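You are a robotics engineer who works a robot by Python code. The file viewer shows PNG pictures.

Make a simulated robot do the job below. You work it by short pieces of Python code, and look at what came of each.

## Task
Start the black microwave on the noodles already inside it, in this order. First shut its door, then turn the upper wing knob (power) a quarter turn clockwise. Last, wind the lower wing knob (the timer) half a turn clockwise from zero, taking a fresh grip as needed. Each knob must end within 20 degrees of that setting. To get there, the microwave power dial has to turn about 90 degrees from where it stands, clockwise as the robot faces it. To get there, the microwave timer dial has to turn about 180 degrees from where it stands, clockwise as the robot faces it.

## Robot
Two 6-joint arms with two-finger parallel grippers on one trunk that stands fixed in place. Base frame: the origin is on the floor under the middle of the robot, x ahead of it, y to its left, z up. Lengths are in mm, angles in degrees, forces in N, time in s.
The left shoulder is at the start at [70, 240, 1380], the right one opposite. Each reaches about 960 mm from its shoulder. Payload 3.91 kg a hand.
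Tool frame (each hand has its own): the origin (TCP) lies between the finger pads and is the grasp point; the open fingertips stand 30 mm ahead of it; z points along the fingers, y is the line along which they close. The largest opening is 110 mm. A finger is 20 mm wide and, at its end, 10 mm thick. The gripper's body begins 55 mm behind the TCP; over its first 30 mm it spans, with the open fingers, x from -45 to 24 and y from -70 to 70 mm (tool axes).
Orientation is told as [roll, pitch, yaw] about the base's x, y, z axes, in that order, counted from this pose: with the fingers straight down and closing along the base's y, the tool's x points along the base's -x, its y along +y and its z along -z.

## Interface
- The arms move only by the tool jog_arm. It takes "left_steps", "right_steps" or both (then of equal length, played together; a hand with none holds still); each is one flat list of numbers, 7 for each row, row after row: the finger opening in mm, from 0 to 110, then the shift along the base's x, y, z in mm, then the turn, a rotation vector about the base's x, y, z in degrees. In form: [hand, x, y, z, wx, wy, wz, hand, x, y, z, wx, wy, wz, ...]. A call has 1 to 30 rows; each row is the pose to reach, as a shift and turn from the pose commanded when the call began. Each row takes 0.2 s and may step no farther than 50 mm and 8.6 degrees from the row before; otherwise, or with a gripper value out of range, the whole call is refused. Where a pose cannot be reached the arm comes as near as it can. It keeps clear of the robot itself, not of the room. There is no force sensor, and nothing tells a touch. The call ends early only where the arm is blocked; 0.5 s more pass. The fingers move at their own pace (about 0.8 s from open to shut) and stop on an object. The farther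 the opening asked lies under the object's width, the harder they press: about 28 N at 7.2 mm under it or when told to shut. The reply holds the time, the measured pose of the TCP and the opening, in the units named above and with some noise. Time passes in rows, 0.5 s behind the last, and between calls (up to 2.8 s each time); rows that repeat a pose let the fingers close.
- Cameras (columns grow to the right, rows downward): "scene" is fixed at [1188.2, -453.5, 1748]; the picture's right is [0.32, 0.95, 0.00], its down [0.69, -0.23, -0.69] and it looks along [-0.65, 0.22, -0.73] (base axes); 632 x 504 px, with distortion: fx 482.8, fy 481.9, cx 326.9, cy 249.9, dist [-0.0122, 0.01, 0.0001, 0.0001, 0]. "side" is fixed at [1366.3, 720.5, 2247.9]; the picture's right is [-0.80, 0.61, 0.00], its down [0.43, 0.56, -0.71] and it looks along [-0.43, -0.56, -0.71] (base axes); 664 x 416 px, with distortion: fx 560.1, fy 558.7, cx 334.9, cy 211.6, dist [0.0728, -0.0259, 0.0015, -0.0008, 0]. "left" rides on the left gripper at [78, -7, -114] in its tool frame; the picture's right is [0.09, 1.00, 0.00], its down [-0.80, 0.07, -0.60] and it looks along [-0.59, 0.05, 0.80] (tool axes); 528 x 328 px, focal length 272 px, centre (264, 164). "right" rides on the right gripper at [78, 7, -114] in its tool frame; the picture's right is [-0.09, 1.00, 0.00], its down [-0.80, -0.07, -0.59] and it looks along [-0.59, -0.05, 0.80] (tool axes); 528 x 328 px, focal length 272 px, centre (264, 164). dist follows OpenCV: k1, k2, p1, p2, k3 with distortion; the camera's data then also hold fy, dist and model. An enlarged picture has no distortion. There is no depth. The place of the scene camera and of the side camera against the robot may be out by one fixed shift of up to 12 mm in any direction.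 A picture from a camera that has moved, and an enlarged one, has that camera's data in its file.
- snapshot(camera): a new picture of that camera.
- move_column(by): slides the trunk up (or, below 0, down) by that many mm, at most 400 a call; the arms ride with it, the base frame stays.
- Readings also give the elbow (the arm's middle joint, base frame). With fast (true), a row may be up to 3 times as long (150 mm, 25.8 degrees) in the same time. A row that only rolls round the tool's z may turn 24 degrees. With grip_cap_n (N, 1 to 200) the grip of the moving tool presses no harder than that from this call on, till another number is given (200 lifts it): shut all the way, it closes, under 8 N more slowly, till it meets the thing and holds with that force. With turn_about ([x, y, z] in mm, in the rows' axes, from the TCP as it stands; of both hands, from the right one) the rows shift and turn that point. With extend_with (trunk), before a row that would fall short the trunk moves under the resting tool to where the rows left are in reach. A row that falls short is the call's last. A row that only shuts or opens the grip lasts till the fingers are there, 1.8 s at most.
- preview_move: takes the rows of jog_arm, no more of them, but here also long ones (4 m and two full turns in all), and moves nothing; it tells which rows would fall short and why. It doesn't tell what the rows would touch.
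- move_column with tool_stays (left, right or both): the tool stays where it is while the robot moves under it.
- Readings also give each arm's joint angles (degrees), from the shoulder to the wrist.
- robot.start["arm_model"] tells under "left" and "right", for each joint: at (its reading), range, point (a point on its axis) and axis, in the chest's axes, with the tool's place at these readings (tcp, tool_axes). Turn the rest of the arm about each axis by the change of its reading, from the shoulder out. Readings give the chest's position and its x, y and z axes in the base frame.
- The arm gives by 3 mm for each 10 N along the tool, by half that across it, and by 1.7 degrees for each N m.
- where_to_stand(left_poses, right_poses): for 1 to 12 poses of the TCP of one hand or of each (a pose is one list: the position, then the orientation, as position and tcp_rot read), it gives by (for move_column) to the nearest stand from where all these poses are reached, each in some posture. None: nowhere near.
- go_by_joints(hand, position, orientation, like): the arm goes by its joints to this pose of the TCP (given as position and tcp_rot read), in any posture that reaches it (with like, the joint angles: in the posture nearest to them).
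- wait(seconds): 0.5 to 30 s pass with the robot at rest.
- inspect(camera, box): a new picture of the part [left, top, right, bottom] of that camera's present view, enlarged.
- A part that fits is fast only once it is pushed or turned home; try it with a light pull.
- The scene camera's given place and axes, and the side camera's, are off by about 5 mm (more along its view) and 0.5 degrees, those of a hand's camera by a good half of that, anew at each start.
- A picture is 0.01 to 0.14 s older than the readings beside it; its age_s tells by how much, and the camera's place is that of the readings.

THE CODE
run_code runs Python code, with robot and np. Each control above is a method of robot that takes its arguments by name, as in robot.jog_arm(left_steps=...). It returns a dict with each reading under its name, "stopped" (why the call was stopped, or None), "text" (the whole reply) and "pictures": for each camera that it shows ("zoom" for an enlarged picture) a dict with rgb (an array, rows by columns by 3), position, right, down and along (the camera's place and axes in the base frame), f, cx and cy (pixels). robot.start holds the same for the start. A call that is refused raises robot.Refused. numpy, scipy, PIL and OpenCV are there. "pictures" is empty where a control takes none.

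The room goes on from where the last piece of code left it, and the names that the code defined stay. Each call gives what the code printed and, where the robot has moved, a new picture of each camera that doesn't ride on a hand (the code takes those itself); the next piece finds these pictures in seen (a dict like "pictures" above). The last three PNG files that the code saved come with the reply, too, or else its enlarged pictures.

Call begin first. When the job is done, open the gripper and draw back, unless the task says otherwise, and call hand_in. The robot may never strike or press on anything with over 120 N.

Request:
begin()

```text
The code runs in /workdir/runs/start0.
clock: 0.0
left_position: [724.4, 238.9, 1037.4]
left_tcp_rot: [0.1, 0.1, 0.0]
left_gripper_width: 109.8
left_joint angles: [46.3, 0.0, 0.0, 66.2, 0.0, -112.3, 0.0]
left_elbow: [382.1, 239.8, 1111.5]
right_position: [492.7, -513.9, 1252.6]
right_tcp_rot: [0.1, 0.0, 0.0]
right_gripper_width: 109.9
right_joint angles: [-19.4, 126.4, 0.0, 104.6, 121.0, -62.2, 13.3]
right_elbow: [167.7, -571.2, 1600.4]
trunk travel left (down, up): [-875.0, 65.0]
chest position: [4.5, -2.0, 1378.7]
chest axes: [[1.0, 0.0, -0.0032], [0.0, 1.0, 0.0013], [0.0032, -0.0013, 1.0]]
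at 0 s; pictures: scene, side
```

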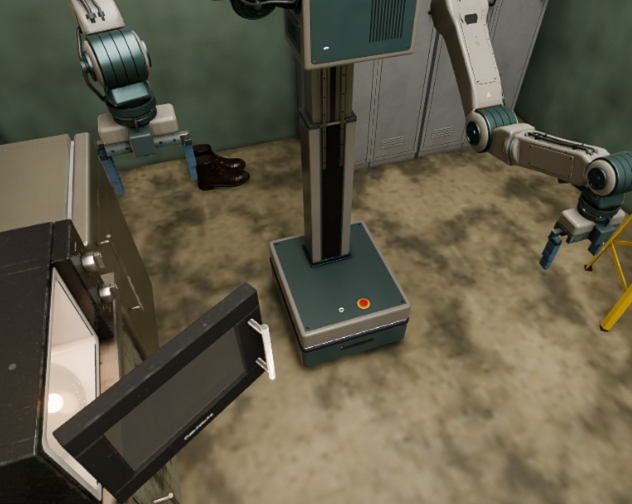

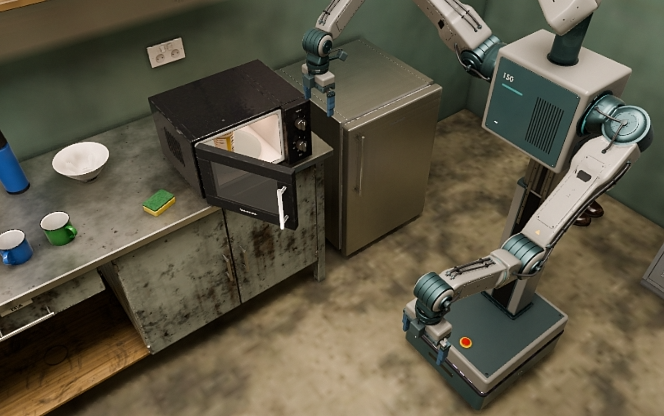

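```python
import json
print(robot.start.keys())
print(robot.start['arm_model'])
for k,v in robot.start['pictures'].items():
    print(k,{a:b for a,b in v.items() if a!='rgb'})
from PIL import Image
r=robot.inspect(camera='scene',box=[0,200,300,504]); Image.fromarray(r['pictures']['zoom']['rgb']).save('a.png')
print({a:b for a,b in r['pictures']['zoom'].items() if a!='rgb'}, r['pictures']['zoom']['rgb'].shape)
r=robot.inspect(camera='side',box=[130,40,370,250]); Image.fromarray(r['pictures']['zoom']['rgb']).save('b.png')
r=robot.snapshot(camera='right'); Image.fromarray(r['pictures']['right']['rgb']).save('c.png')
print({a:b for a,b in r['pictures']['right'].items() if a!='rgb'})
```

```text
dict_keys(['stopped', 'text', 'clock', 'left_position', 'left_tcp_rot', 'left_gripper_width', 'left_joint angles', 'left_elbow', 'right_position', 'right_tcp_rot', 'right_gripper_width', 'right_joint angles', 'right_elbow', 'trunk travel left (down, up)', 'chest position', 'chest axes', 'pictures', 'arm_model'])
{'left': {'at': [46.29, 0.04, 0.0, 66.18, 0.04, -112.34, -0.01], 'range': [[-66.0, 170.0], [-23.0, 147.0], [0.0, 0.0], [2.0, 144.0], [-164.0, 164.0], [-115.0, 115.0], [-172.0, 172.0]], 'point': [[65.5, 167.6, 0.7], [65.5, 241.8, 0.6], [154.7, 241.8, -84.1], [376.6, 241.7, -267.3], [490.6, 241.8, -241.4], [716.5, 242.0, -147.1], [716.8, 241.9, -202.1]], 'axis': [[0.0, -1.0, 0.0013], [0.6887, 0.0009, 0.7251], [0.0, 0.0, 0.0], [0.0005, -1.0, 0.0008], [-0.9228, -0.0008, -0.3852], [0.0002, -1.0, 0.0015], [-0.0055, 0.0015, 1.0]], 'slides': [False, False, False, False, False, False, False], 'tcp': [717.6, 241.7, -337.1], 'tool_axes': [[-1.0, 0.0, -0.0055], [0.0, 1.0, -0.0015], [0.0055, -0.0015, -1.0]]}, 'right': {'at': [-19.44, 126.37, 0.0, 104.62, 121.01, -62.25, 13.26], 'range': [[-66.0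, 170.0], [-23.0, 147.0], [0.0, 0.0], [2.0, 144.0], [-164.0, 164.0], [-115.0, 115.0], [-172.0, 172.0]], 'point': [[65.5, -164.0, 1.1], [65.5, -238.2, 1.2], [89.6, -337.2, 70.2], [164.6, -568.0, 224.6], [272.7, -560.3, 180.7], [484.2, -510.6, 67.9], [484.6, -510.7, 12.9]], 'axis': [[0.0, -1.0, 0.0013], [-0.944, 0.0004, 0.3298], [0.0, 0.0, 0.0], [0.2656, 0.594, 0.7593], [0.8641, 0.2027, -0.4608], [0.2297, -0.9733, 0.0026], [0.0059, -0.0013, -1.0]], 'slides': [False, False, False, False, False, False, False], 'tcp': [485.4, -510.9, -122.1], 'tool_axes': [[-1.0, -0.0002, -0.0059], [-0.0002, 1.0, -0.0013], [0.0059, -0.0013, -1.0]]}}
scene {'position': array([1188.2, -453.5, 1748. ]), 'right': array([0.3213, 0.947 , 0.    ]), 'down': array([ 0.6895, -0.2339, -0.6855]), 'along': array([-0.6491,  0.2202, -0.7281]), 'f': 482.8, 'cx': 326.9, 'cy': 249.9, 'fy': 481.9, 'dist': array([-0.0122,  0.01  ,  0.0001,  0.0001,  0.    ]), 'model': 'radial', 'age_s': 0.048}
right {'position': array([ 415.6, -507.2, 1365.8]), 'right': array([0.0877, 0.9961, 0.0023]), 'down': array([ 0.8017, -0.0719,  0.5933]), 'along': array([ 0.5912, -0.0502, -0.805 ]), 'f': 271.9, 'cx': 264.0, 'cy': 164.0, 'age_s': 0.015}
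left {'position': array([ 645.7,  231.8, 1151.3]), 'right': array([-8.810e-02,  9.961e-01, -3.000e-04]), 'down': array([0.8015, 0.0711, 0.5937]), 'along': array([ 0.5914,  0.0521, -0.8046]), 'f': 271.9, 'cx': 264.0, 'cy': 164.0, 'age_s': 0.029}
side {'position': array([1366.3,  720.5, 2247.9]), 'right': array([-0.7952,  0.6064,  0.    ]), 'down': array([ 0.4281,  0.5614, -0.7082]), 'along': array([-0.4294, -0.5632, -0.706 ]), 'f': 560.1, 'cx': 334.9, 'cy': 211.6, 'fy': 558.7, 'dist': array([ 0.0728, -0.0259,  0.0015, -0.0008,  0.    ]), 'model': 'radial', 'age_s': 0.096}
{'position': array([1188.2, -453.5, 1748. ]), 'right': array([0.3213, 0.947 , 0.    ]), 'down': array([ 0.6895, -0.2339, -0.6855]), 'along': array([-0.6491,  0.2202, -0.7281]), 'f': 796.6, 'cx': 543.3, 'cy': 82.8, 'age_s': 0.048} (504, 632, 3)
{'position': array([ 415.6, -507.2, 1365.8]), 'right': array([0.0877, 0.9961, 0.0023]), 'down': array([ 0.8017, -0.0719,  0.5933]), 'along': array([ 0.5912, -0.0502, -0.805 ]), 'f': 271.9, 'cx': 264.0, 'cy': 164.0, 'age_s': 0.015}
at 0 s; pictures: a.png, b.png, c.png
```

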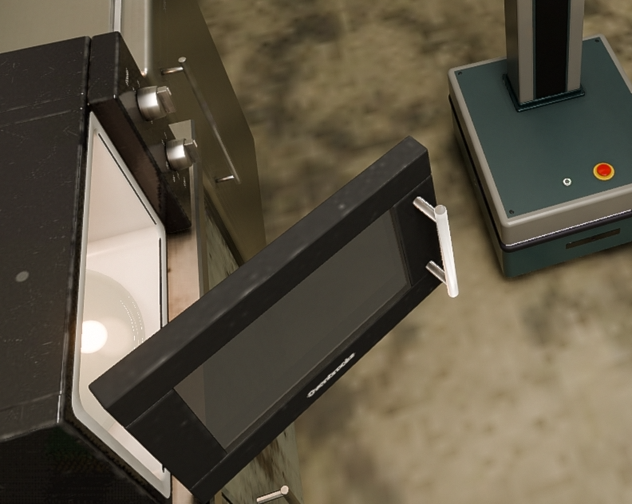

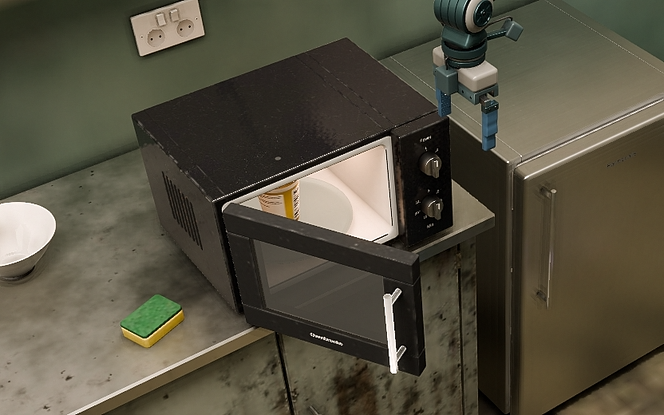

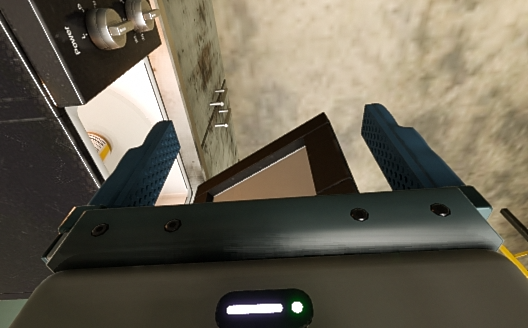

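```python
import cv2
from scipy.spatial.transform import Rotation as Rot
def ray(c,u,v):
    fy=c.get('fy',c['f'])
    if 'dist' in c:
        K=np.array([[c['f'],0,c['cx']],[0,fy,c['cy']],[0,0,1]])
        x,y=cv2.undistortPoints(np.array([[[u,v]]],float),K,np.array(c['dist'],float))[0,0]
    else:
        x,y=(u-c['cx'])/c['f'],(v-c['cy'])/fy
    d=np.array(c['along'])+x*np.array(c['right'])+y*np.array(c['down'])
    return np.array(c['position'],float),d/np.linalg.norm(d)
def tri(*obs):
    A=np.zeros((3,3));b=np.zeros(3);rs=[]
    for c,u,v in obs:
        o,d=ray(c,u,v);M=np.eye(3)-np.outer(d,d);A+=M;b+=M@o;rs.append((o,M))
    p=np.linalg.solve(A,b)
    return np.round(p,1),[round(float(np.linalg.norm(M@(p-o))),1) for o,M in rs]
def proj(c,p):
    d=np.array(p,float)-c['position'];z=d@c['along'];x=d@c['right']/z;y=d@c['down']/z
    if 'dist' in c:
        k=c['dist'];r2=x*x+y*y;s=1+k[0]*r2+k[1]*r2*r2
        x,y=x*s+2*k[2]*x*y+k[3]*(r2+2*x*x),y*s+k[2]*(r2+2*y*y)+2*k[3]*x*y
    return np.array([c['cx']+c['f']*x,c['cy']+c.get('fy',c['f'])*y])
def onplane(c,u,v,ax,val):
    o,d=ray(c,u,v);return o+d*(val-o[ax])/d[ax]
def zoom(cam,box,name=None):
    r=robot.inspect(camera=cam,box=box);c=r['pictures']['zoom']
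    if name: Image.fromarray(c['rgb']).save(name)
    return c
def snap(cam,name=None,s=2):
    r=robot.snapshot(camera=cam);c=r['pictures'][cam]
    if name:
        im=Image.fromarray(c['rgb']);im.resize((im.width*s,im.height*s),Image.LANCZOS).save(name)
    return c
A=zoom('scene',[0,200,300,504]);B=zoom('side',[130,40,370,250])
for n,a,b in [('upknob',(165,101),(433,166)),('lowknob',(190,151),(436,209)),('handle top',(441,210),(387,297)),('handle bot',(453,294),(394,371)),('door top free outer',(428,150),(412,265)),('door top free inner',(411,137),(419,255)),('door hinge top inner',(90,386),(231,203)),('door hinge top outer',(106,402),(223,212)),('panel top right front',(120,32),(448,118)),('door hinge bot outer',(196,497),(247,322))]:
    print(n,tri((A,*a),(B,*b)))
Z1=zoom('scene',[50,225,150,325],'a.png')
Z2=zoom('side',[275,90,335,170],'b.png')
Z3=zoom('right',[40,0,200,100],'c.png')
```

```text
upknob (array([ 450.2, -673.8, 1042.4]), [5.4, 5.4])
lowknob (array([ 445.5, -676.4,  940.5]), [6.8, 6.8])
handle top (array([ 724.3, -403.3, 1068.2]), [5.8, 5.8])
handle bot (array([ 723.2, -405.6,  895.5]), [5.3, 5.3])
door top free outer (array([ 676.5, -401.5, 1109.7]), [4.7, 4.7])
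door top free inner (array([ 654.6, -414.2, 1110.2]), [4.7, 4.7])
door hinge top inner (array([ 825.9, -715.6, 1107.9]), [5.5, 5.5])
door hinge top outer (array([ 846.1, -702.2, 1108.6]), [7.1, 7.1])
panel top right front (array([ 396.3, -698.7, 1112.6]), [6.5, 6.5])
door hinge bot outer (array([ 839.9, -713.8,  845. ]), [9.5, 9.5])
at 0 s; pictures: a.png, b.png, c.png
```

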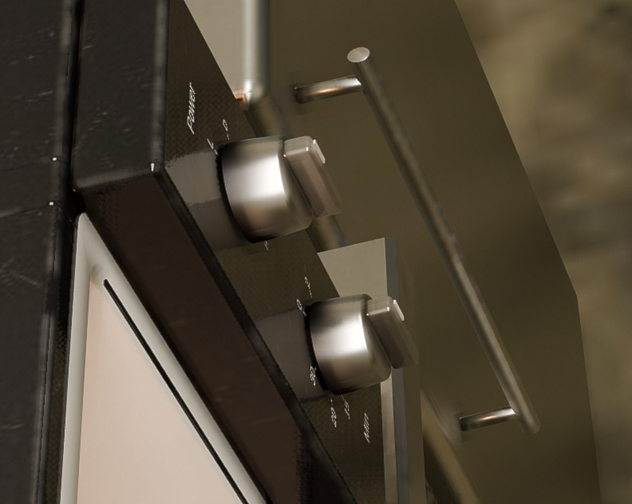

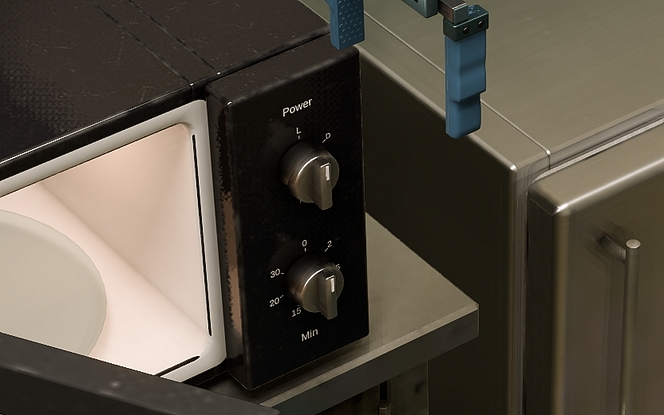

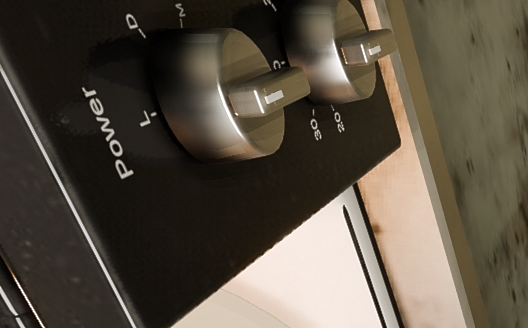

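```python
R0=np.diag([-1.,1,-1])
def Rof(rpy): return Rot.from_euler('xyz',rpy,degrees=True).as_matrix()@R0
def rpy_of(R): return Rot.from_matrix(R@R0.T).as_euler('xyz',degrees=True)
S={'p':np.array(robot.start['right_position'],float),'R':Rof(robot.start['right_tcp_rot']),'g':110,'last':robot.start}
def show(r):
    S['last']=r
    print('t',r['clock'],'pos',r['right_position'],'rot',r['right_tcp_rot'],'g',r['right_gripper_width'],'q',r['right_joint angles'],'elb',r['right_elbow'],'stopped',r['stopped'])
def mkrows(poses,g):
    rows=[]
    for p,R in poses:
        rows+= [float(g)]+list(map(float,np.array(p)-S['p']))+list(map(float,Rot.from_matrix(R@S['R'].T).as_rotvec(degrees=True)))
    return rows
def play(poses,g=None,**kw):
    if g is None: g=S['g']
    for i in range(0,len(poses),30):
        ch=poses[i:i+30]
        r=robot.jog_arm(right_steps=mkrows(ch,g),**kw)
        S['p']=np.array(ch[-1][0],float);S['R']=ch[-1][1];S['g']=g
        show(r)
        if r['stopped']:
            print(r['text']);sync(r);break
    return r
def sync(r):
    S['p']=np.array(r['right_position'],float);S['R']=Rof(r['right_tcp_rot'])
def line(p=None,R=None,step=25,astep=6,p0=None,Rs=None):
    p0=S['p'] if p0 is None else np.array(p0,float);Rs=S['R'] if Rs is None else Rs
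    p=p0 if p is None else np.array(p,float);R=Rs if R is None else R
    rv=Rot.from_matrix(R@Rs.T).as_rotvec(degrees=True)
    n=max(1,int(np.ceil(max(np.linalg.norm(p-p0)/step,np.linalg.norm(rv)/astep))))
    return [(p0+(p-p0)*k/n,Rot.from_rotvec(rv*k/n,degrees=True).as_matrix()@Rs) for k in range(1,n+1)]
def mv(p=None,R=None,g=None,step=25,astep=6,hold=0,**kw):
    L=line(p,R,step,astep);L+= [L[-1]]*hold
    return play(L,g,**kw)
def prev(poses,g=None):
    r=robot.preview_move(right_steps=mkrows(poses,S['g'] if g is None else g));print(r['text']);return r
H0=snap('right','a.png')
r=mv([400,-540,1260],Rof([0,0,-30]))
print(r['text'])
H1=snap('right','b.png')
```

```text
t 1.7 pos [426.7, -529.6, 1257.4] rot [-0.3, 0.0, -21.6] g 109.9 q [8.9, 92.8, 0.0, 112.9, 95.7, -97.1, 44.6] elb [88.8, -649.9, 1402.5] stopped None
clock: 1.7
left_position: [724.9, 240.4, 1036.9]
left_tcp_rot: [0.1, 0.1, 0.0]
left_gripper_width: 109.8
left_joint angles: [46.4, 0.1, 0.0, 66.0, 0.0, -112.3, 0.0]
left_elbow: [378.4, 240.9, 1110.9]
right_position: [426.7, -529.6, 1257.4]
right_tcp_rot: [-0.3, 0.0, -21.6]
right_gripper_width: 109.9
right_joint angles: [8.9, 92.8, 0.0, 112.9, 95.7, -97.1, 44.6]
right_elbow: [88.8, -649.9, 1402.5]
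right hand out of reach, approached as far as the arm can: row 5 (row 5: the arm can't take that pose from this posture; short by 10.0 mm and 3.0 degrees)
right joints allow a turn about the tool's z of: [120.0, -210.0]
trunk travel left (down, up): [-875.0, 65.0]
chest position: [4.3, -0.4, 1378.9]
chest axes: [[1.0, 0.0002, -0.0033], [-0.0002, 1.0, 0.0007], [0.0033, -0.0007, 1.0]]
at 2 s; pictures: scene, side, a.png, b.png
```

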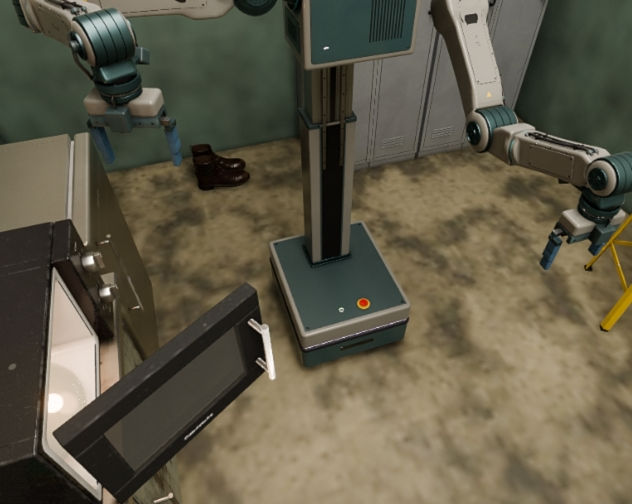

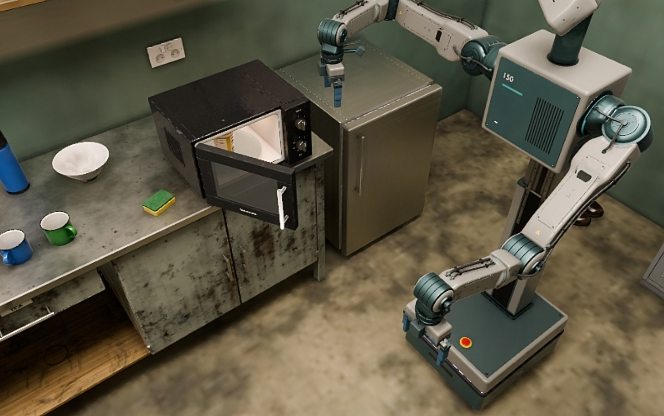

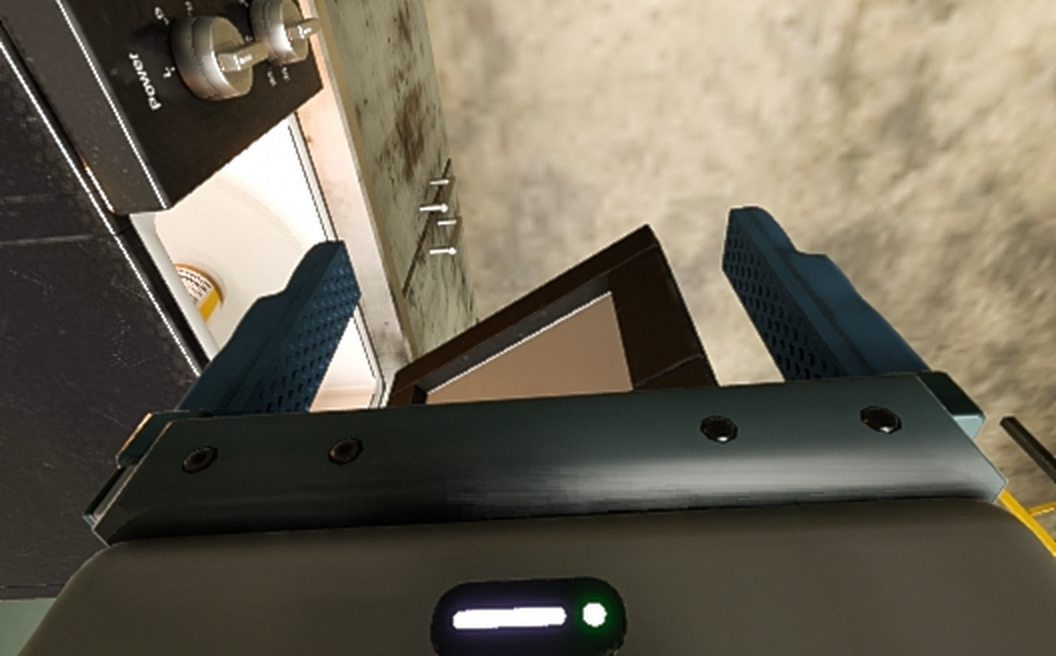

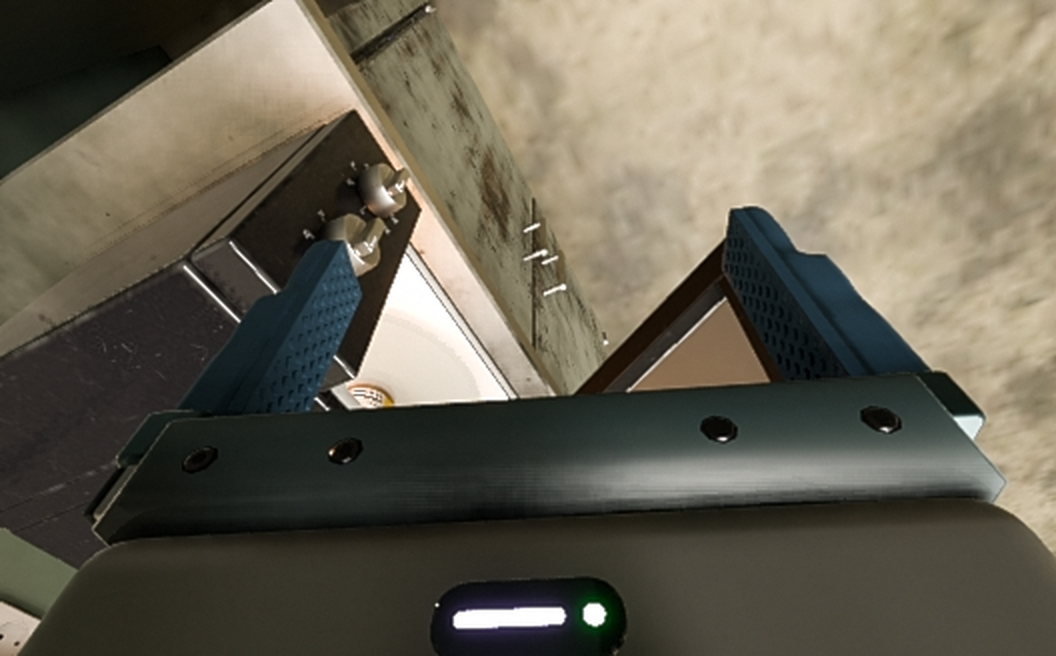

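```python
sync(S['last'])
from scipy.optimize import least_squares
AM=robot.start['arm_model']['right']
def fk(q,last=None,pts=False):
    last=last or S['last']
    Rm=np.eye(3);t=np.zeros(3);P=[]
    for i in range(7):
        a=np.array(AM['axis'][i]);p=np.array(AM['point'][i])
        P.append(Rm@p+t)
        if np.linalg.norm(a)<.5: continue
        Ri=Rot.from_rotvec(a/np.linalg.norm(a)*(q[i]-AM['at'][i]),degrees=True).as_matrix()
        t=Rm@(p-Ri@p)+t;Rm=Rm@Ri
    C=np.array(last['chest axes']).T;c=np.array(last['chest position'])
    pos=C@(Rm@np.array(AM['tcp'])+t)+c;R=C@Rm@np.array(AM['tool_axes']).T
    if pts: return pos,R,[C@x+c for x in P]
    return pos,R
idx=[0,1,3,4,5,6]
lo=np.array([AM['range'][i][0] for i in idx]);hi=np.array([AM['range'][i][1] for i in idx])
def ik(p,R,q0,dz=0):
    def f(x):
        q=np.zeros(7);q[idx]=x;pp,RR=fk(q)
        return np.r_[pp+[0,0,dz]-p,Rot.from_matrix(RR@R.T).as_rotvec(degrees=True)*3]
    s=least_squares(f,np.clip(np.array(q0,float)[idx],lo+.01,hi-.01),bounds=(lo,hi),max_nfev=60)
    q=np.zeros(7);q[idx]=s.x;return np.round(q,1),round(float(np.linalg.norm(s.fun)),1)
def allik(p,R,dz=0,n=25):
    out=[];rng=np.random.default_rng(0)
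    for k in range(n):
        q0=np.zeros(7);q0[idx]=rng.uniform(lo,hi);q,e=ik(np.array(p,float),R,q0,dz)
        if e<1 and not any(np.abs(q-o).max()<3 for o in out): out.append(q)
    return out
pp,RR=fk(S['last']['right_joint angles']);print(pp,rpy_of(RR))
RK=np.array([[0,0,1.],[-1,0,0],[0,-1,0]]).T  # camera on top, fingers along -y
print('RK rpy',rpy_of(RK))
for nm,p,R in [('door start',[760,-460,1090],Rof([0,0,-60])),('door start hi',[760,-460,1200],Rof([0,0,-60])),('door mid',[660,-570,1090],Rof([0,0,-30])),('door end',[596,-690,1090],Rof([0,0,0])),('up',[448,-650,1042],RK),('low',[448,-650,940],RK)]:
    print(nm)
    for q in allik(p,R): print('   ',q,np.round(fk(q,pts=True)[2][3]))
print(tri((H0,237/2,62/2),(Z3,272,97)))
print('panel top left front corner', tri((H0,167/2,208/2),(H1,356/2,378/2)))
print('panel bot left front corner', tri((H0,323/2,88/2),(H1,420/2,209/2)))
print('panel bot left front corner', tri((H0,323/2,88/2),(Z2,249,392)),tri((H0,167/2,208/2),(Z2,228,104)),tri((H0,167/2,208/2),(Z1,157,168)),tri((Z2,228,104),(Z1,157,168)))
```

```text
[ 423.33521192 -527.6497037  1259.36418254] [ -0.2857848   -0.25899968 -21.57599116]
solution.py:74: UserWarning: Gimbal lock detected. Setting third angle to zero since it is not possible to uniquely determine all angles.
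RK rpy [-90.  90.   0.]
door start
    [  60.7   18.8    0.    42.9    9.4 -104.8   45.9] [ 418. -371. 1207.]
door start hi
    [  68.3   19.2    0.    45.8    7.7 -115.    45.4] [ 437. -373. 1255.]
door mid
    [  47.5   33.4    0.    61.1   23.7 -111.8   13.3] [ 336. -464. 1163.]
    [  47.5   33.4    0.    61.  -156.3  111.8 -166.7] [ 336. -464. 1163.]
door end
    [  44.5   45.7    0.    55.5 -147.6  107.2  154.9] [ 285. -532. 1190.]
    [  44.4   45.8    0.    55.6   32.4 -107.2  -25.1] [ 284. -533. 1190.]
    [-66.  134.2   0.   55.6 158.8 -53.7 -30.2] [ 339. -532. 1478.]
    [-66.  134.3   0.   55.5 -21.2  53.7 149.8] [ 340. -532. 1478.]
up
    [ -0.4  33.4   0.   94.5 123.4  92.5  86.6] [  87. -465. 1037.]
    [ -0.4  33.4   0.   94.5 -56.6 -92.5 -93.4] [  87. -465. 1037.]
low
    [  1.1  26.3   0.   78.9 115.9  85.1  98.8] [  97. -421. 1013.]
    [  1.1  26.3   0.   78.9 -64.1 -85.1 -81.2] [  97. -421. 1013.]
(array([ 415.6, -507.2, 1365.8]), [0.0, 0.0])
panel top left front corner (array([ 504.7, -682. , 1131.3]), [0.7, 0.7])
panel bot left front corner (array([ 507.9, -687.4,  882. ]), [1.6, 1.6])
panel bot left front corner (array([ 511.3, -692.3,  860.9]), [1.4, 1.4]) (array([ 510.3, -692.1, 1114.6]), [1.3, 1.3]) (array([ 508.2, -694.7, 1122.3]), [5.6, 5.6]) (array([ 500.8, -701.4, 1111.4]), [6.2, 6.2])
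at 2 s; pictures: none, as the robot has not moved
```

```python
HG=np.array([850.,-695.])
def doorpose(th,u=260,n=10,z=1105,tilt=0):
    t=np.radians(th);U=np.array([-np.cos(t),np.sin(t)]);N=np.array([np.sin(t),np.cos(t)])
    xy=HG+u*U+n*N
    R=Rof([0,0,-90-th])
    R=Rot.from_rotvec(np.r_[U,0]*tilt,degrees=True).as_matrix()@R
    return np.r_[xy,z],R
print(doorpose(0,tilt=10)[1][:,2])
for dz in (0,60):
    q=np.array([60.7,18.8,0,42.9,9.4,-104.8,135])
    for th,n,z,tl in [(61,50,1200,0),(61,50,1105,0),(61,10,1105,0),(50,10,1105,0),(40,10,1105,0),(30,10,1105,0),(20,10,1105,0),(10,10,1105,0),(0,10,1105,0)]:
        p,R=doorpose(th,n=n,z=z,tilt=tl);q,e=ik(p,R,q,dz);print(dz,th,np.round(p),q,e)
# joint path from here
q0=np.array(S['last']['right_joint angles'])
p,R=doorpose(61,n=50,z=1200);q1,e=ik(p,R,[60.7,18.8,0,42.9,9.4,-104.8,135],60)
for s in np.linspace(0,1,9):
    pp,RR=fk(q0+(q1-q0)*s);print(np.round(pp+[0,0,60]),np.round(RR[:,2],2))
```

```text
[ 0.         -0.17364818 -0.98480775]
0 61 [ 768. -443. 1200.] [  69.    17.6    0.    44.9    6.9 -114.6  137.4] 0.0
0 61 [ 768. -443. 1105.] [  62.3   17.3    0.    42.6    8.3 -105.9  137.9] 0.0
0 61 [ 733. -463. 1105.] [  56.1   20.6    0.    53.9   12.2 -111.3  138.2] 0.0
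0 50 [ 691. -489. 1105.] [  49.7   25.5    0.    64.2   18.1 -115.   128.1] 2.4
0 40 [ 657. -520. 1105.] [  44.7   31.     0.    70.2   24.8 -115.   119. ] 7.6
0 30 [ 630. -556. 1105.] [  41.7   36.3    0.    72.2   30.2 -115.   108.5] 6.0
0 20 [ 609. -597. 1105.] [  40.8   40.7    0.    70.5   33.1 -115.    96.1] 0.2
0 10 [ 596. -640. 1105.] [  40.9   44.5    0.    66.4   35.1 -112.6   82.3] 0.0
0 0 [ 590. -685. 1105.] [  43.6   46.7    0.    58.9   34.1 -109.5   66.5] 0.0
60 61 [ 768. -443. 1200.] [  64.4   17.5    0.    44.1    7.9 -109.4  137.8] 0.0
60 61 [ 768. -443. 1105.] [ 59.9  16.9   0.   37.9   8.5 -98.7 137.6] 0.0
60 61 [ 733. -463. 1105.] [  52.9   20.     0.    50.2   12.3 -104.6  138. ] 0.0
60 50 [ 691. -489. 1105.] [  46.3   24.6    0.    60.8   17.7 -108.9  127.6] 0.0
60 40 [ 657. -520. 1105.] [  41.8   29.4    0.    66.3   23.1 -110.4  117.8] 0.0
60 30 [ 630. -556. 1105.] [  38.6   34.5    0.    68.4   28.2 -110.1  107.2] 0.0
60 20 [ 609. -597. 1105.] [  36.8   39.2    0.    67.4   32.3 -108.4   95.2] 0.0
60 10 [ 596. -640. 1105.] [  37.    42.9    0.    63.2   34.4 -105.9   81.4] 0.0
60 0 [ 590. -685. 1105.] [  40.    45.1    0.    55.5   33.9 -102.9   65.7] 0.0
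[ 423. -528. 1319.] [ 0.   -0.01 -1.  ]
[ 469. -579. 1316.] [ 0.15 -0.01 -0.99]
[ 509. -621. 1303.] [ 0.25 -0.02 -0.97]
[ 549. -647. 1278.] [ 0.29 -0.02 -0.96]
[ 591. -652. 1248.] [ 0.28 -0.01 -0.96]
[ 637. -632. 1219.] [ 0.24  0.01 -0.97]
[ 684. -588. 1197.] [ 0.18  0.03 -0.98]
[ 730. -524. 1190.] [ 0.09  0.03 -1.  ]
[ 767. -444. 1200.] [-0. -0. -1.]
at 2 s; pictures: none, as the robot has not moved
```

```python
def play(poses,g=None,**kw):
    if g is None: g=S['g']
    for i in range(0,len(poses),30):
        ch=poses[i:i+30]
        r=robot.jog_arm(right_steps=mkrows(ch,g),**kw)
        S['p']=np.array(ch[-1][0],float);S['R']=ch[-1][1];S['g']=g
        show(r)
        extra=[l for l in r['text'].split('\n') if not l.startswith(('clock','left_','right_','trunk travel','chest '))]
        print(extra)
        if r['stopped'] or 'out of reach' in r['text'] or 'short' in r['text'] or 'block' in r['text']:
            print('!!! SYNC');sync(r);S['bad']=True;break
        S['bad']=False
    return r
r=robot.move_column(by=60);show(r);sync(r);print(r['chest position'])
mv(g=0)
p,R=doorpose(61,n=60,z=1220);q1,e=ik(p,R,[60.7,18.8,0,42.9,9.4,-104.8,135]);print(p,q1,e)
r=robot.go_by_joints(hand='right',position=list(map(float,p)),orientation=list(map(float,rpy_of(R))),like=list(map(float,q1)))
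show(r);print(r['text']);sync(r)
H2=snap('right','a.png')
```

```text
t 3.0 pos [427.1, -530.9, 1316.9] rot [-0.2, 0.0, -21.6] g 109.9 q [8.6, 93.1, 0.0, 112.9, 95.9, -96.8, 44.6] elb [87.6, -647.6, 1463.5] stopped None
[4.4, -4.0, 1440.3]
t 4.4 pos [427.3, -530.6, 1317.1] rot [-0.2, 0.3, -21.9] g 0.0 q [6.6, 95.6, 0.0, 112.7, 97.6, -94.1, 44.4] elb [82.8, -648.7, 1479.5] stopped None
["right joints allow a turn about the tool's z of: [120.0, -210.0]"]
[ 776.42668116 -438.51029893 1220.        ] [  67.3   16.5    0.    41.6    6.7 -109.6  137.9] 0.0
t 8.8 pos [775.9, -439.0, 1219.0] rot [0.0, 0.0, -150.8] g 0.0 q [66.3, 16.9, 0.0, 44.4, 7.3, -111.2, 138.1] elb [435.3, -359.8, 1301.0] stopped None
clock: 8.8
left_position: [723.7, 239.1, 1097.9]
left_tcp_rot: [0.1, 0.1, 0.0]
left_gripper_width: 109.8
left_joint angles: [46.2, 0.0, 0.0, 66.6, -0.1, -112.6, 0.0]
left_elbow: [378.8, 238.9, 1171.0]
right_position: [775.9, -439.0, 1219.0]
right_tcp_rot: [0.0, 0.0, -150.8]
right_gripper_width: 0.0
right_joint angles: [66.3, 16.9, 0.0, 44.4, 7.3, -111.2, 138.1]
right_elbow: [435.3, -359.8, 1301.0]
trunk travel left (down, up): [-935.0, 5.0]
chest position: [5.4, -1.1, 1438.2]
chest axes: [[1.0, 0.0001, -0.0042], [-0.0001, 1.0, 0.0007], [0.0042, -0.0007, 1.0]]
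at 9 s; pictures: scene, side, a.png
```

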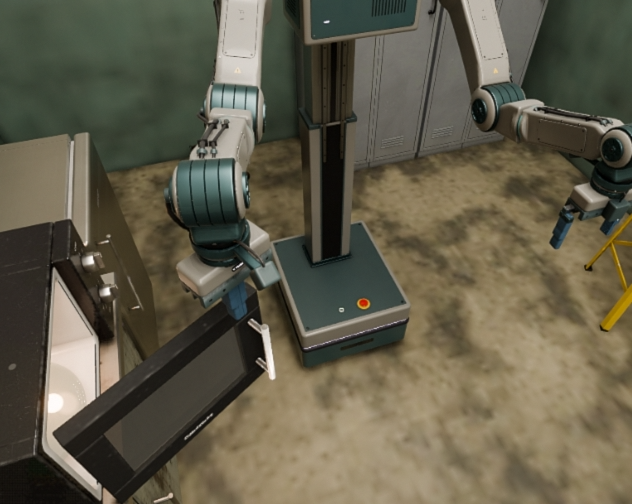

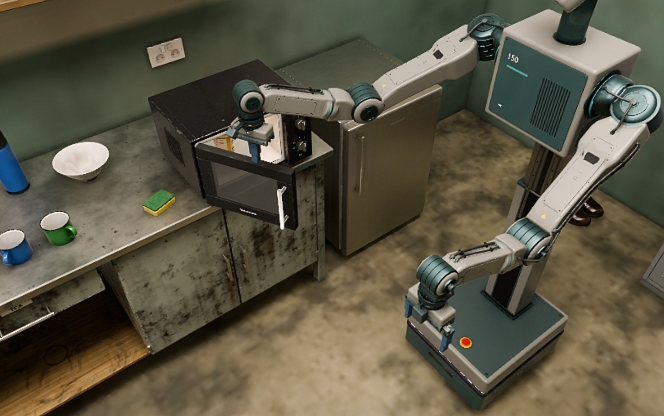

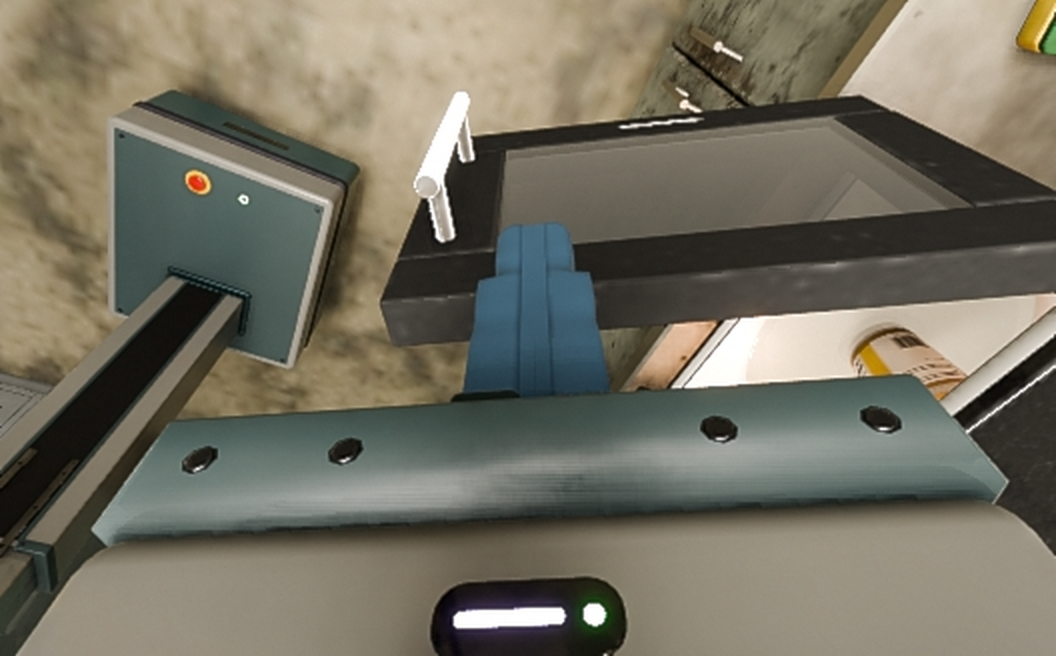

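```python
print(tri((H2,382/2,301/2),(A,428,150),(B,412,265)), tri((H2,427/2,186/2),(A,441,210),(B,387,297)))
r=mv(*doorpose(61,u=250,n=55,z=1105),step=20)
H3=snap('right','a.png')
```

```text
(array([ 678.1, -401.1, 1109. ]), [3.5, 6.4, 2.9]) (array([ 726.8, -402.6, 1068.9]), [3.6, 7.6, 4.2])
t 10.6 pos [776.3, -450.0, 1108.6] rot [-0.1, -0.1, -150.8] g 0.0 q [61.3, 17.1, 0.0, 36.1, 8.3, -98.1, 137.1] elb [424.0, -359.0, 1270.9] stopped None
["right joints allow a turn about the tool's z of: [30.0, -310.0]"]
at 11 s; pictures: scene, side, a.png
```

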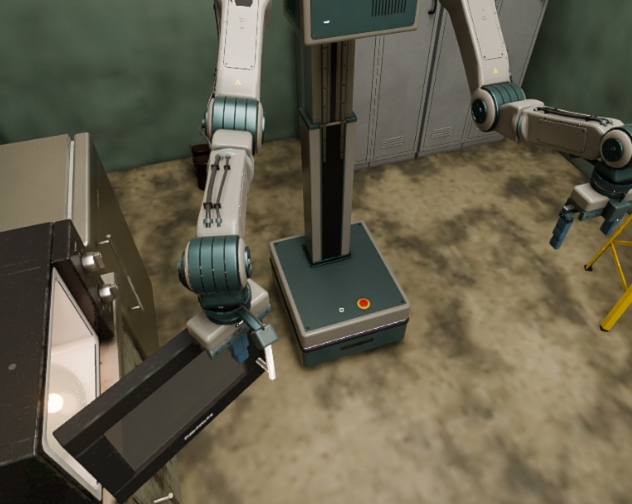

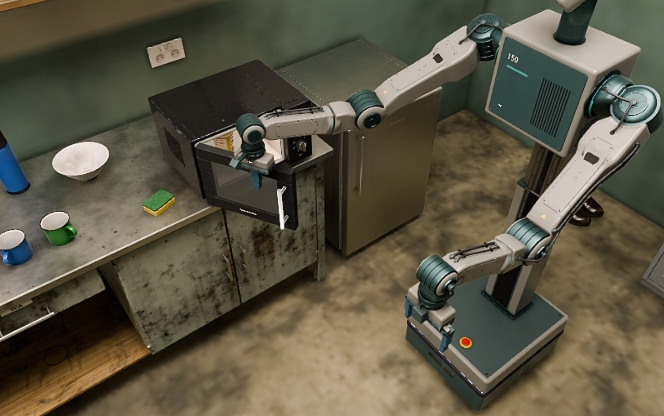

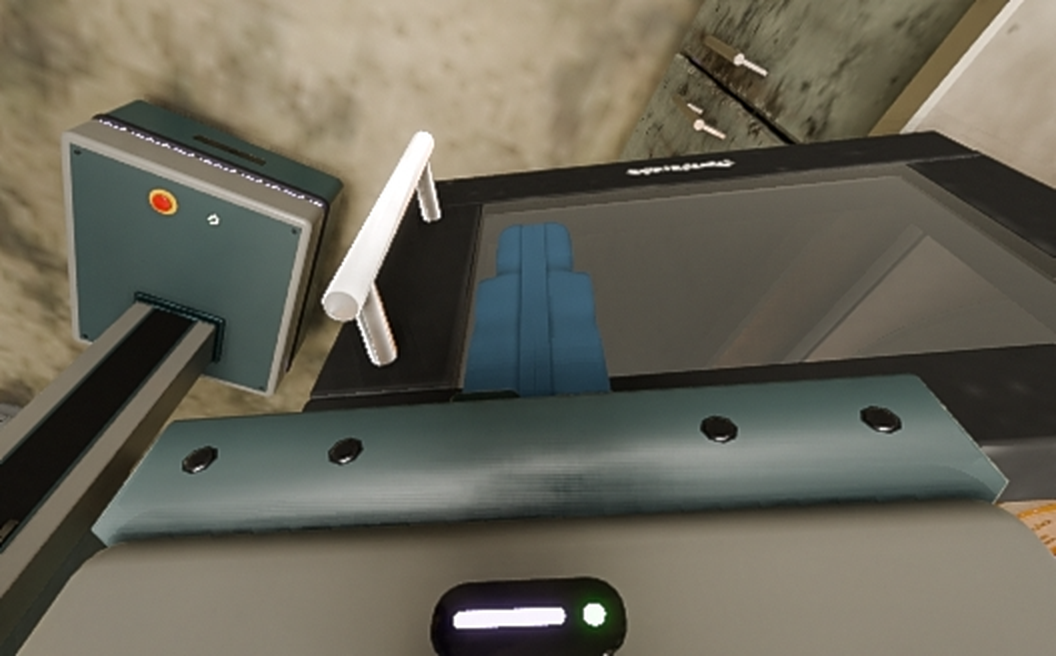

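```python
print('handle top',tri((H2,427/2,186/2),(H3,341/2,304/2)),'hinge bottom outer',tri((H2,862/2,96/2),(H3,932/2,131/2)))
L=line(*doorpose(61,u=265,n=15,z=1100),step=10)
L+=[doorpose(th,u=265,n=10,z=1100) for th in np.arange(60,11,-2.0)]
r=play(L)
H4=snap('right','a.png')
```

```text
handle top (array([ 735.3, -402.5, 1079.4]), [0.1, 0.1]) hinge bottom outer (array([ 857. , -714.1,  843.2]), [1.1, 1.1])
t 17.2 pos [593.6, -628.4, 1100.0] rot [-0.2, 0.3, -102.5] g 0.0 q [34.8, 43.0, 0.0, 67.0, 36.1, -107.0, 86.4] elb [257.9, -518.1, 1204.8] stopped None
["right joints allow a turn about the tool's z of: [80.0, -250.0]"]
at 17 s; pictures: scene, side, a.png
```

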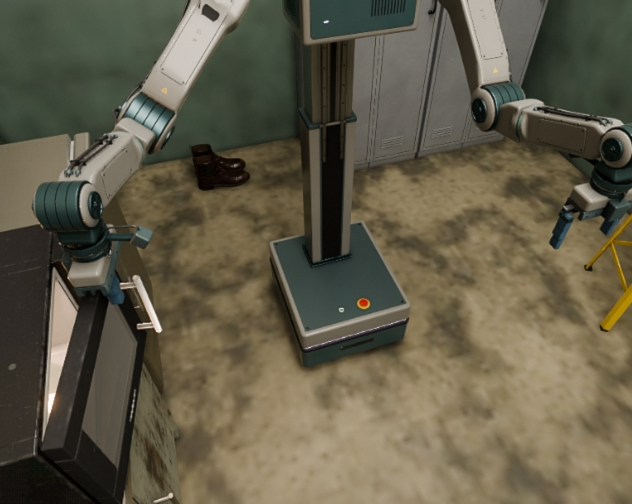

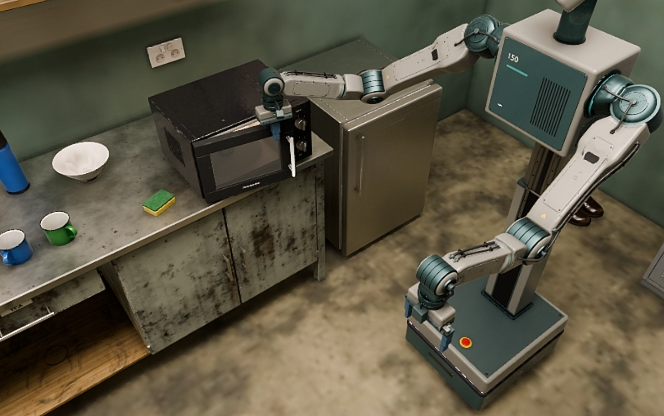

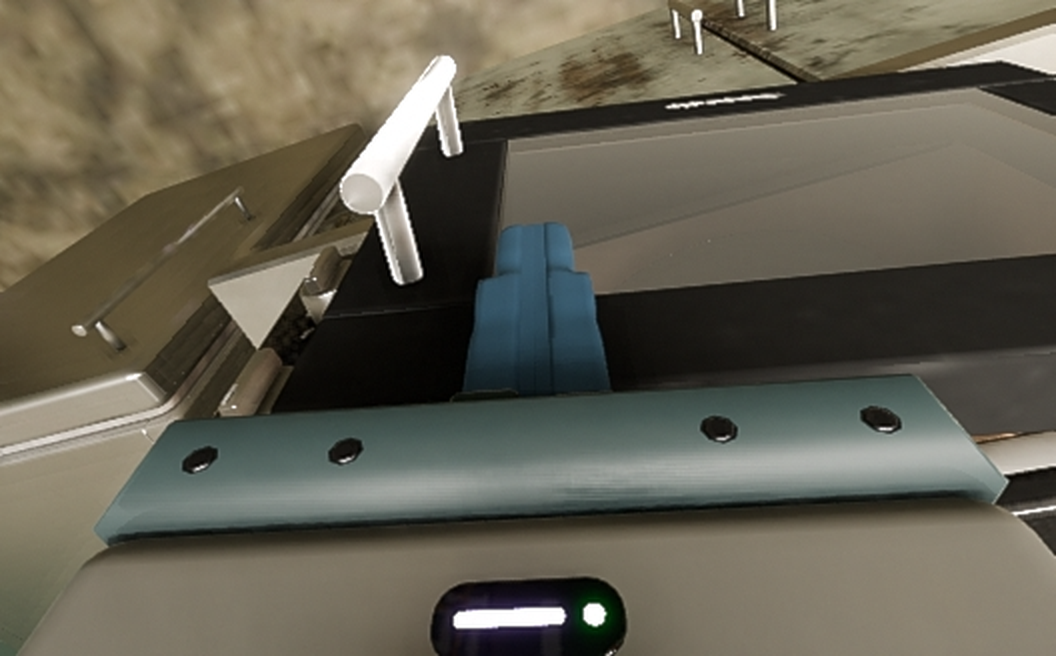

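```python
r=play([doorpose(th,u=265,n=10,z=1100) for th in np.arange(11,1.9,-1.0)])
H5=snap('right','a.png')
Z=zoom('scene',[0,240,200,504],'b.png')
Zs=zoom('side',[180,80,330,210],'c.png')
```

```text
t 19.8 pos [586.0, -675.0, 1101.3] rot [0.1, -0.1, -92.1] g 0.0 q [36.5, 45.9, 0.0, 60.8, 36.4, -103.9, 71.0] elb [256.3, -532.0, 1223.0] stopped None
["right joints allow a turn about the tool's z of: [100.0, -240.0]"]
at 20 s; pictures: scene, side, a.png, b.png, c.png
```

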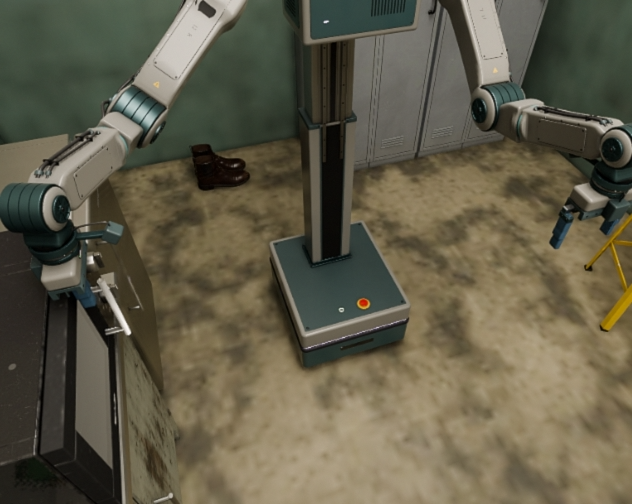

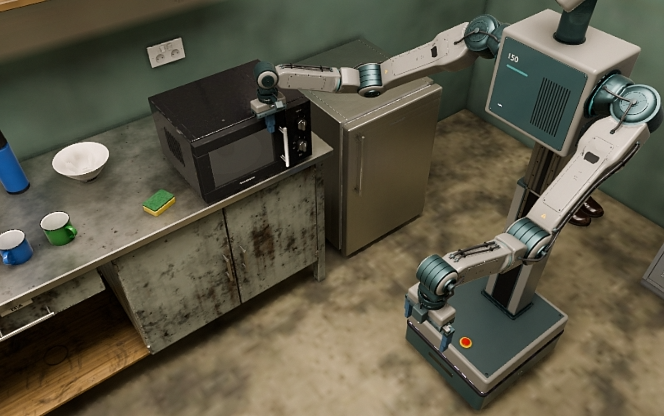

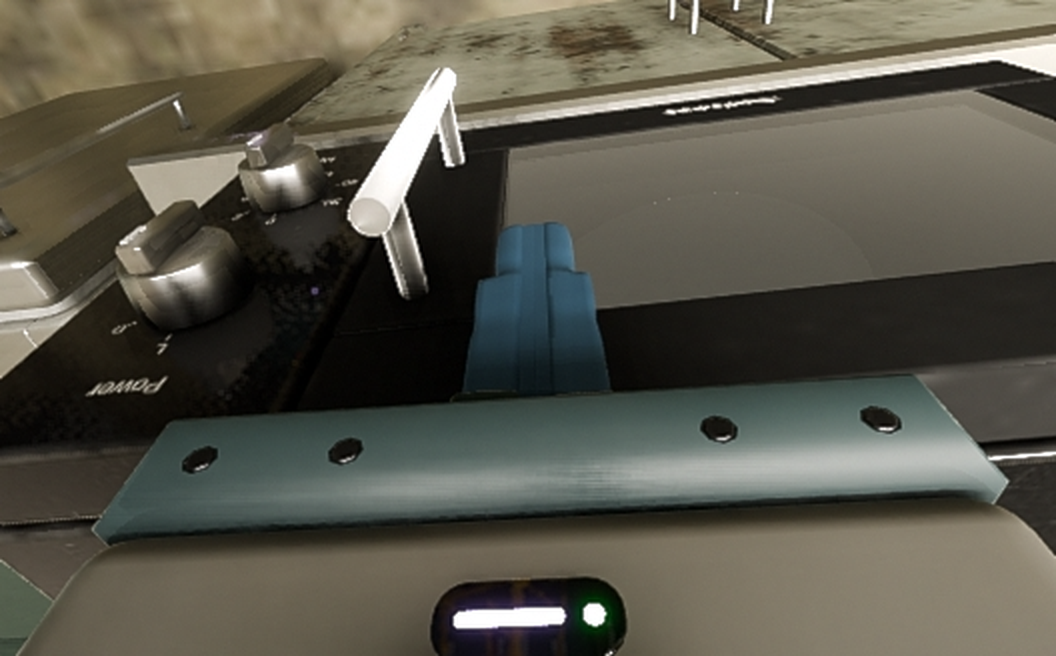

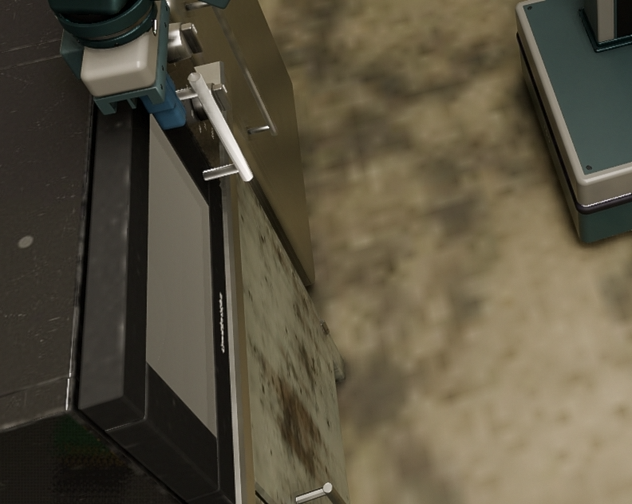

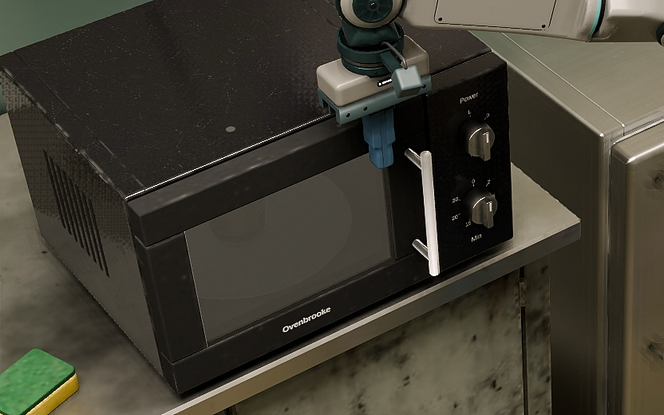

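```python
r=mv([586,-630,1105],Rof([0,0,-90]),step=15)
Rt=Rot.from_rotvec([-15,0,0],degrees=True).as_matrix()@Rof([0,0,-90])
print(Rt[:,2], ik(np.array([560,-690,1190.]),Rt,r['right_joint angles']))
r=mv([586,-650,1190],Rt,step=20)
r=mv([540,-710,1190],Rt,step=20)
H6=snap('right','a.png')
Z=zoom('scene',[20,230,140,380],'b.png')
Zs=zoom('side',[240,90,330,180],'c.png')
```

```text
t 21.1 pos [585.3, -627.1, 1105.0] rot [0.0, -0.2, -90.0] g 0.0 q [33.2, 44.2, 0.0, 69.6, 37.5, -107.5, 75.3] elb [247.6, -523.0, 1204.8] stopped None
["right joints allow a turn about the tool's z of: [90.0, -240.0]"]
[ 0.         -0.25881905 -0.96592583] (array([  35.1,   50.1,    0. ,   75. ,   28.1, -110.7,   71.3]), 0.0)
t 22.6 pos [585.9, -648.7, 1190.4] rot [-0.1, -14.9, -89.9] g 0.0 q [37.6, 44.8, 0.0, 77.3, 23.2, -114.4, 72.8] elb [263.4, -527.6, 1221.0] stopped None
["right joints allow a turn about the tool's z of: [100.0, -240.0]"]
t 24.0 pos [540.3, -708.1, 1189.9] rot [0.0, -14.9, -89.9] g 0.0 q [31.3, 54.7, 0.0, 76.7, 33.9, -109.2, 72.7] elb [211.4, -574.7, 1250.3] stopped None
["right joints allow a turn about the tool's z of: [100.0, -240.0]"]
at 24 s; pictures: scene, side, a.png, b.png, c.png
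```

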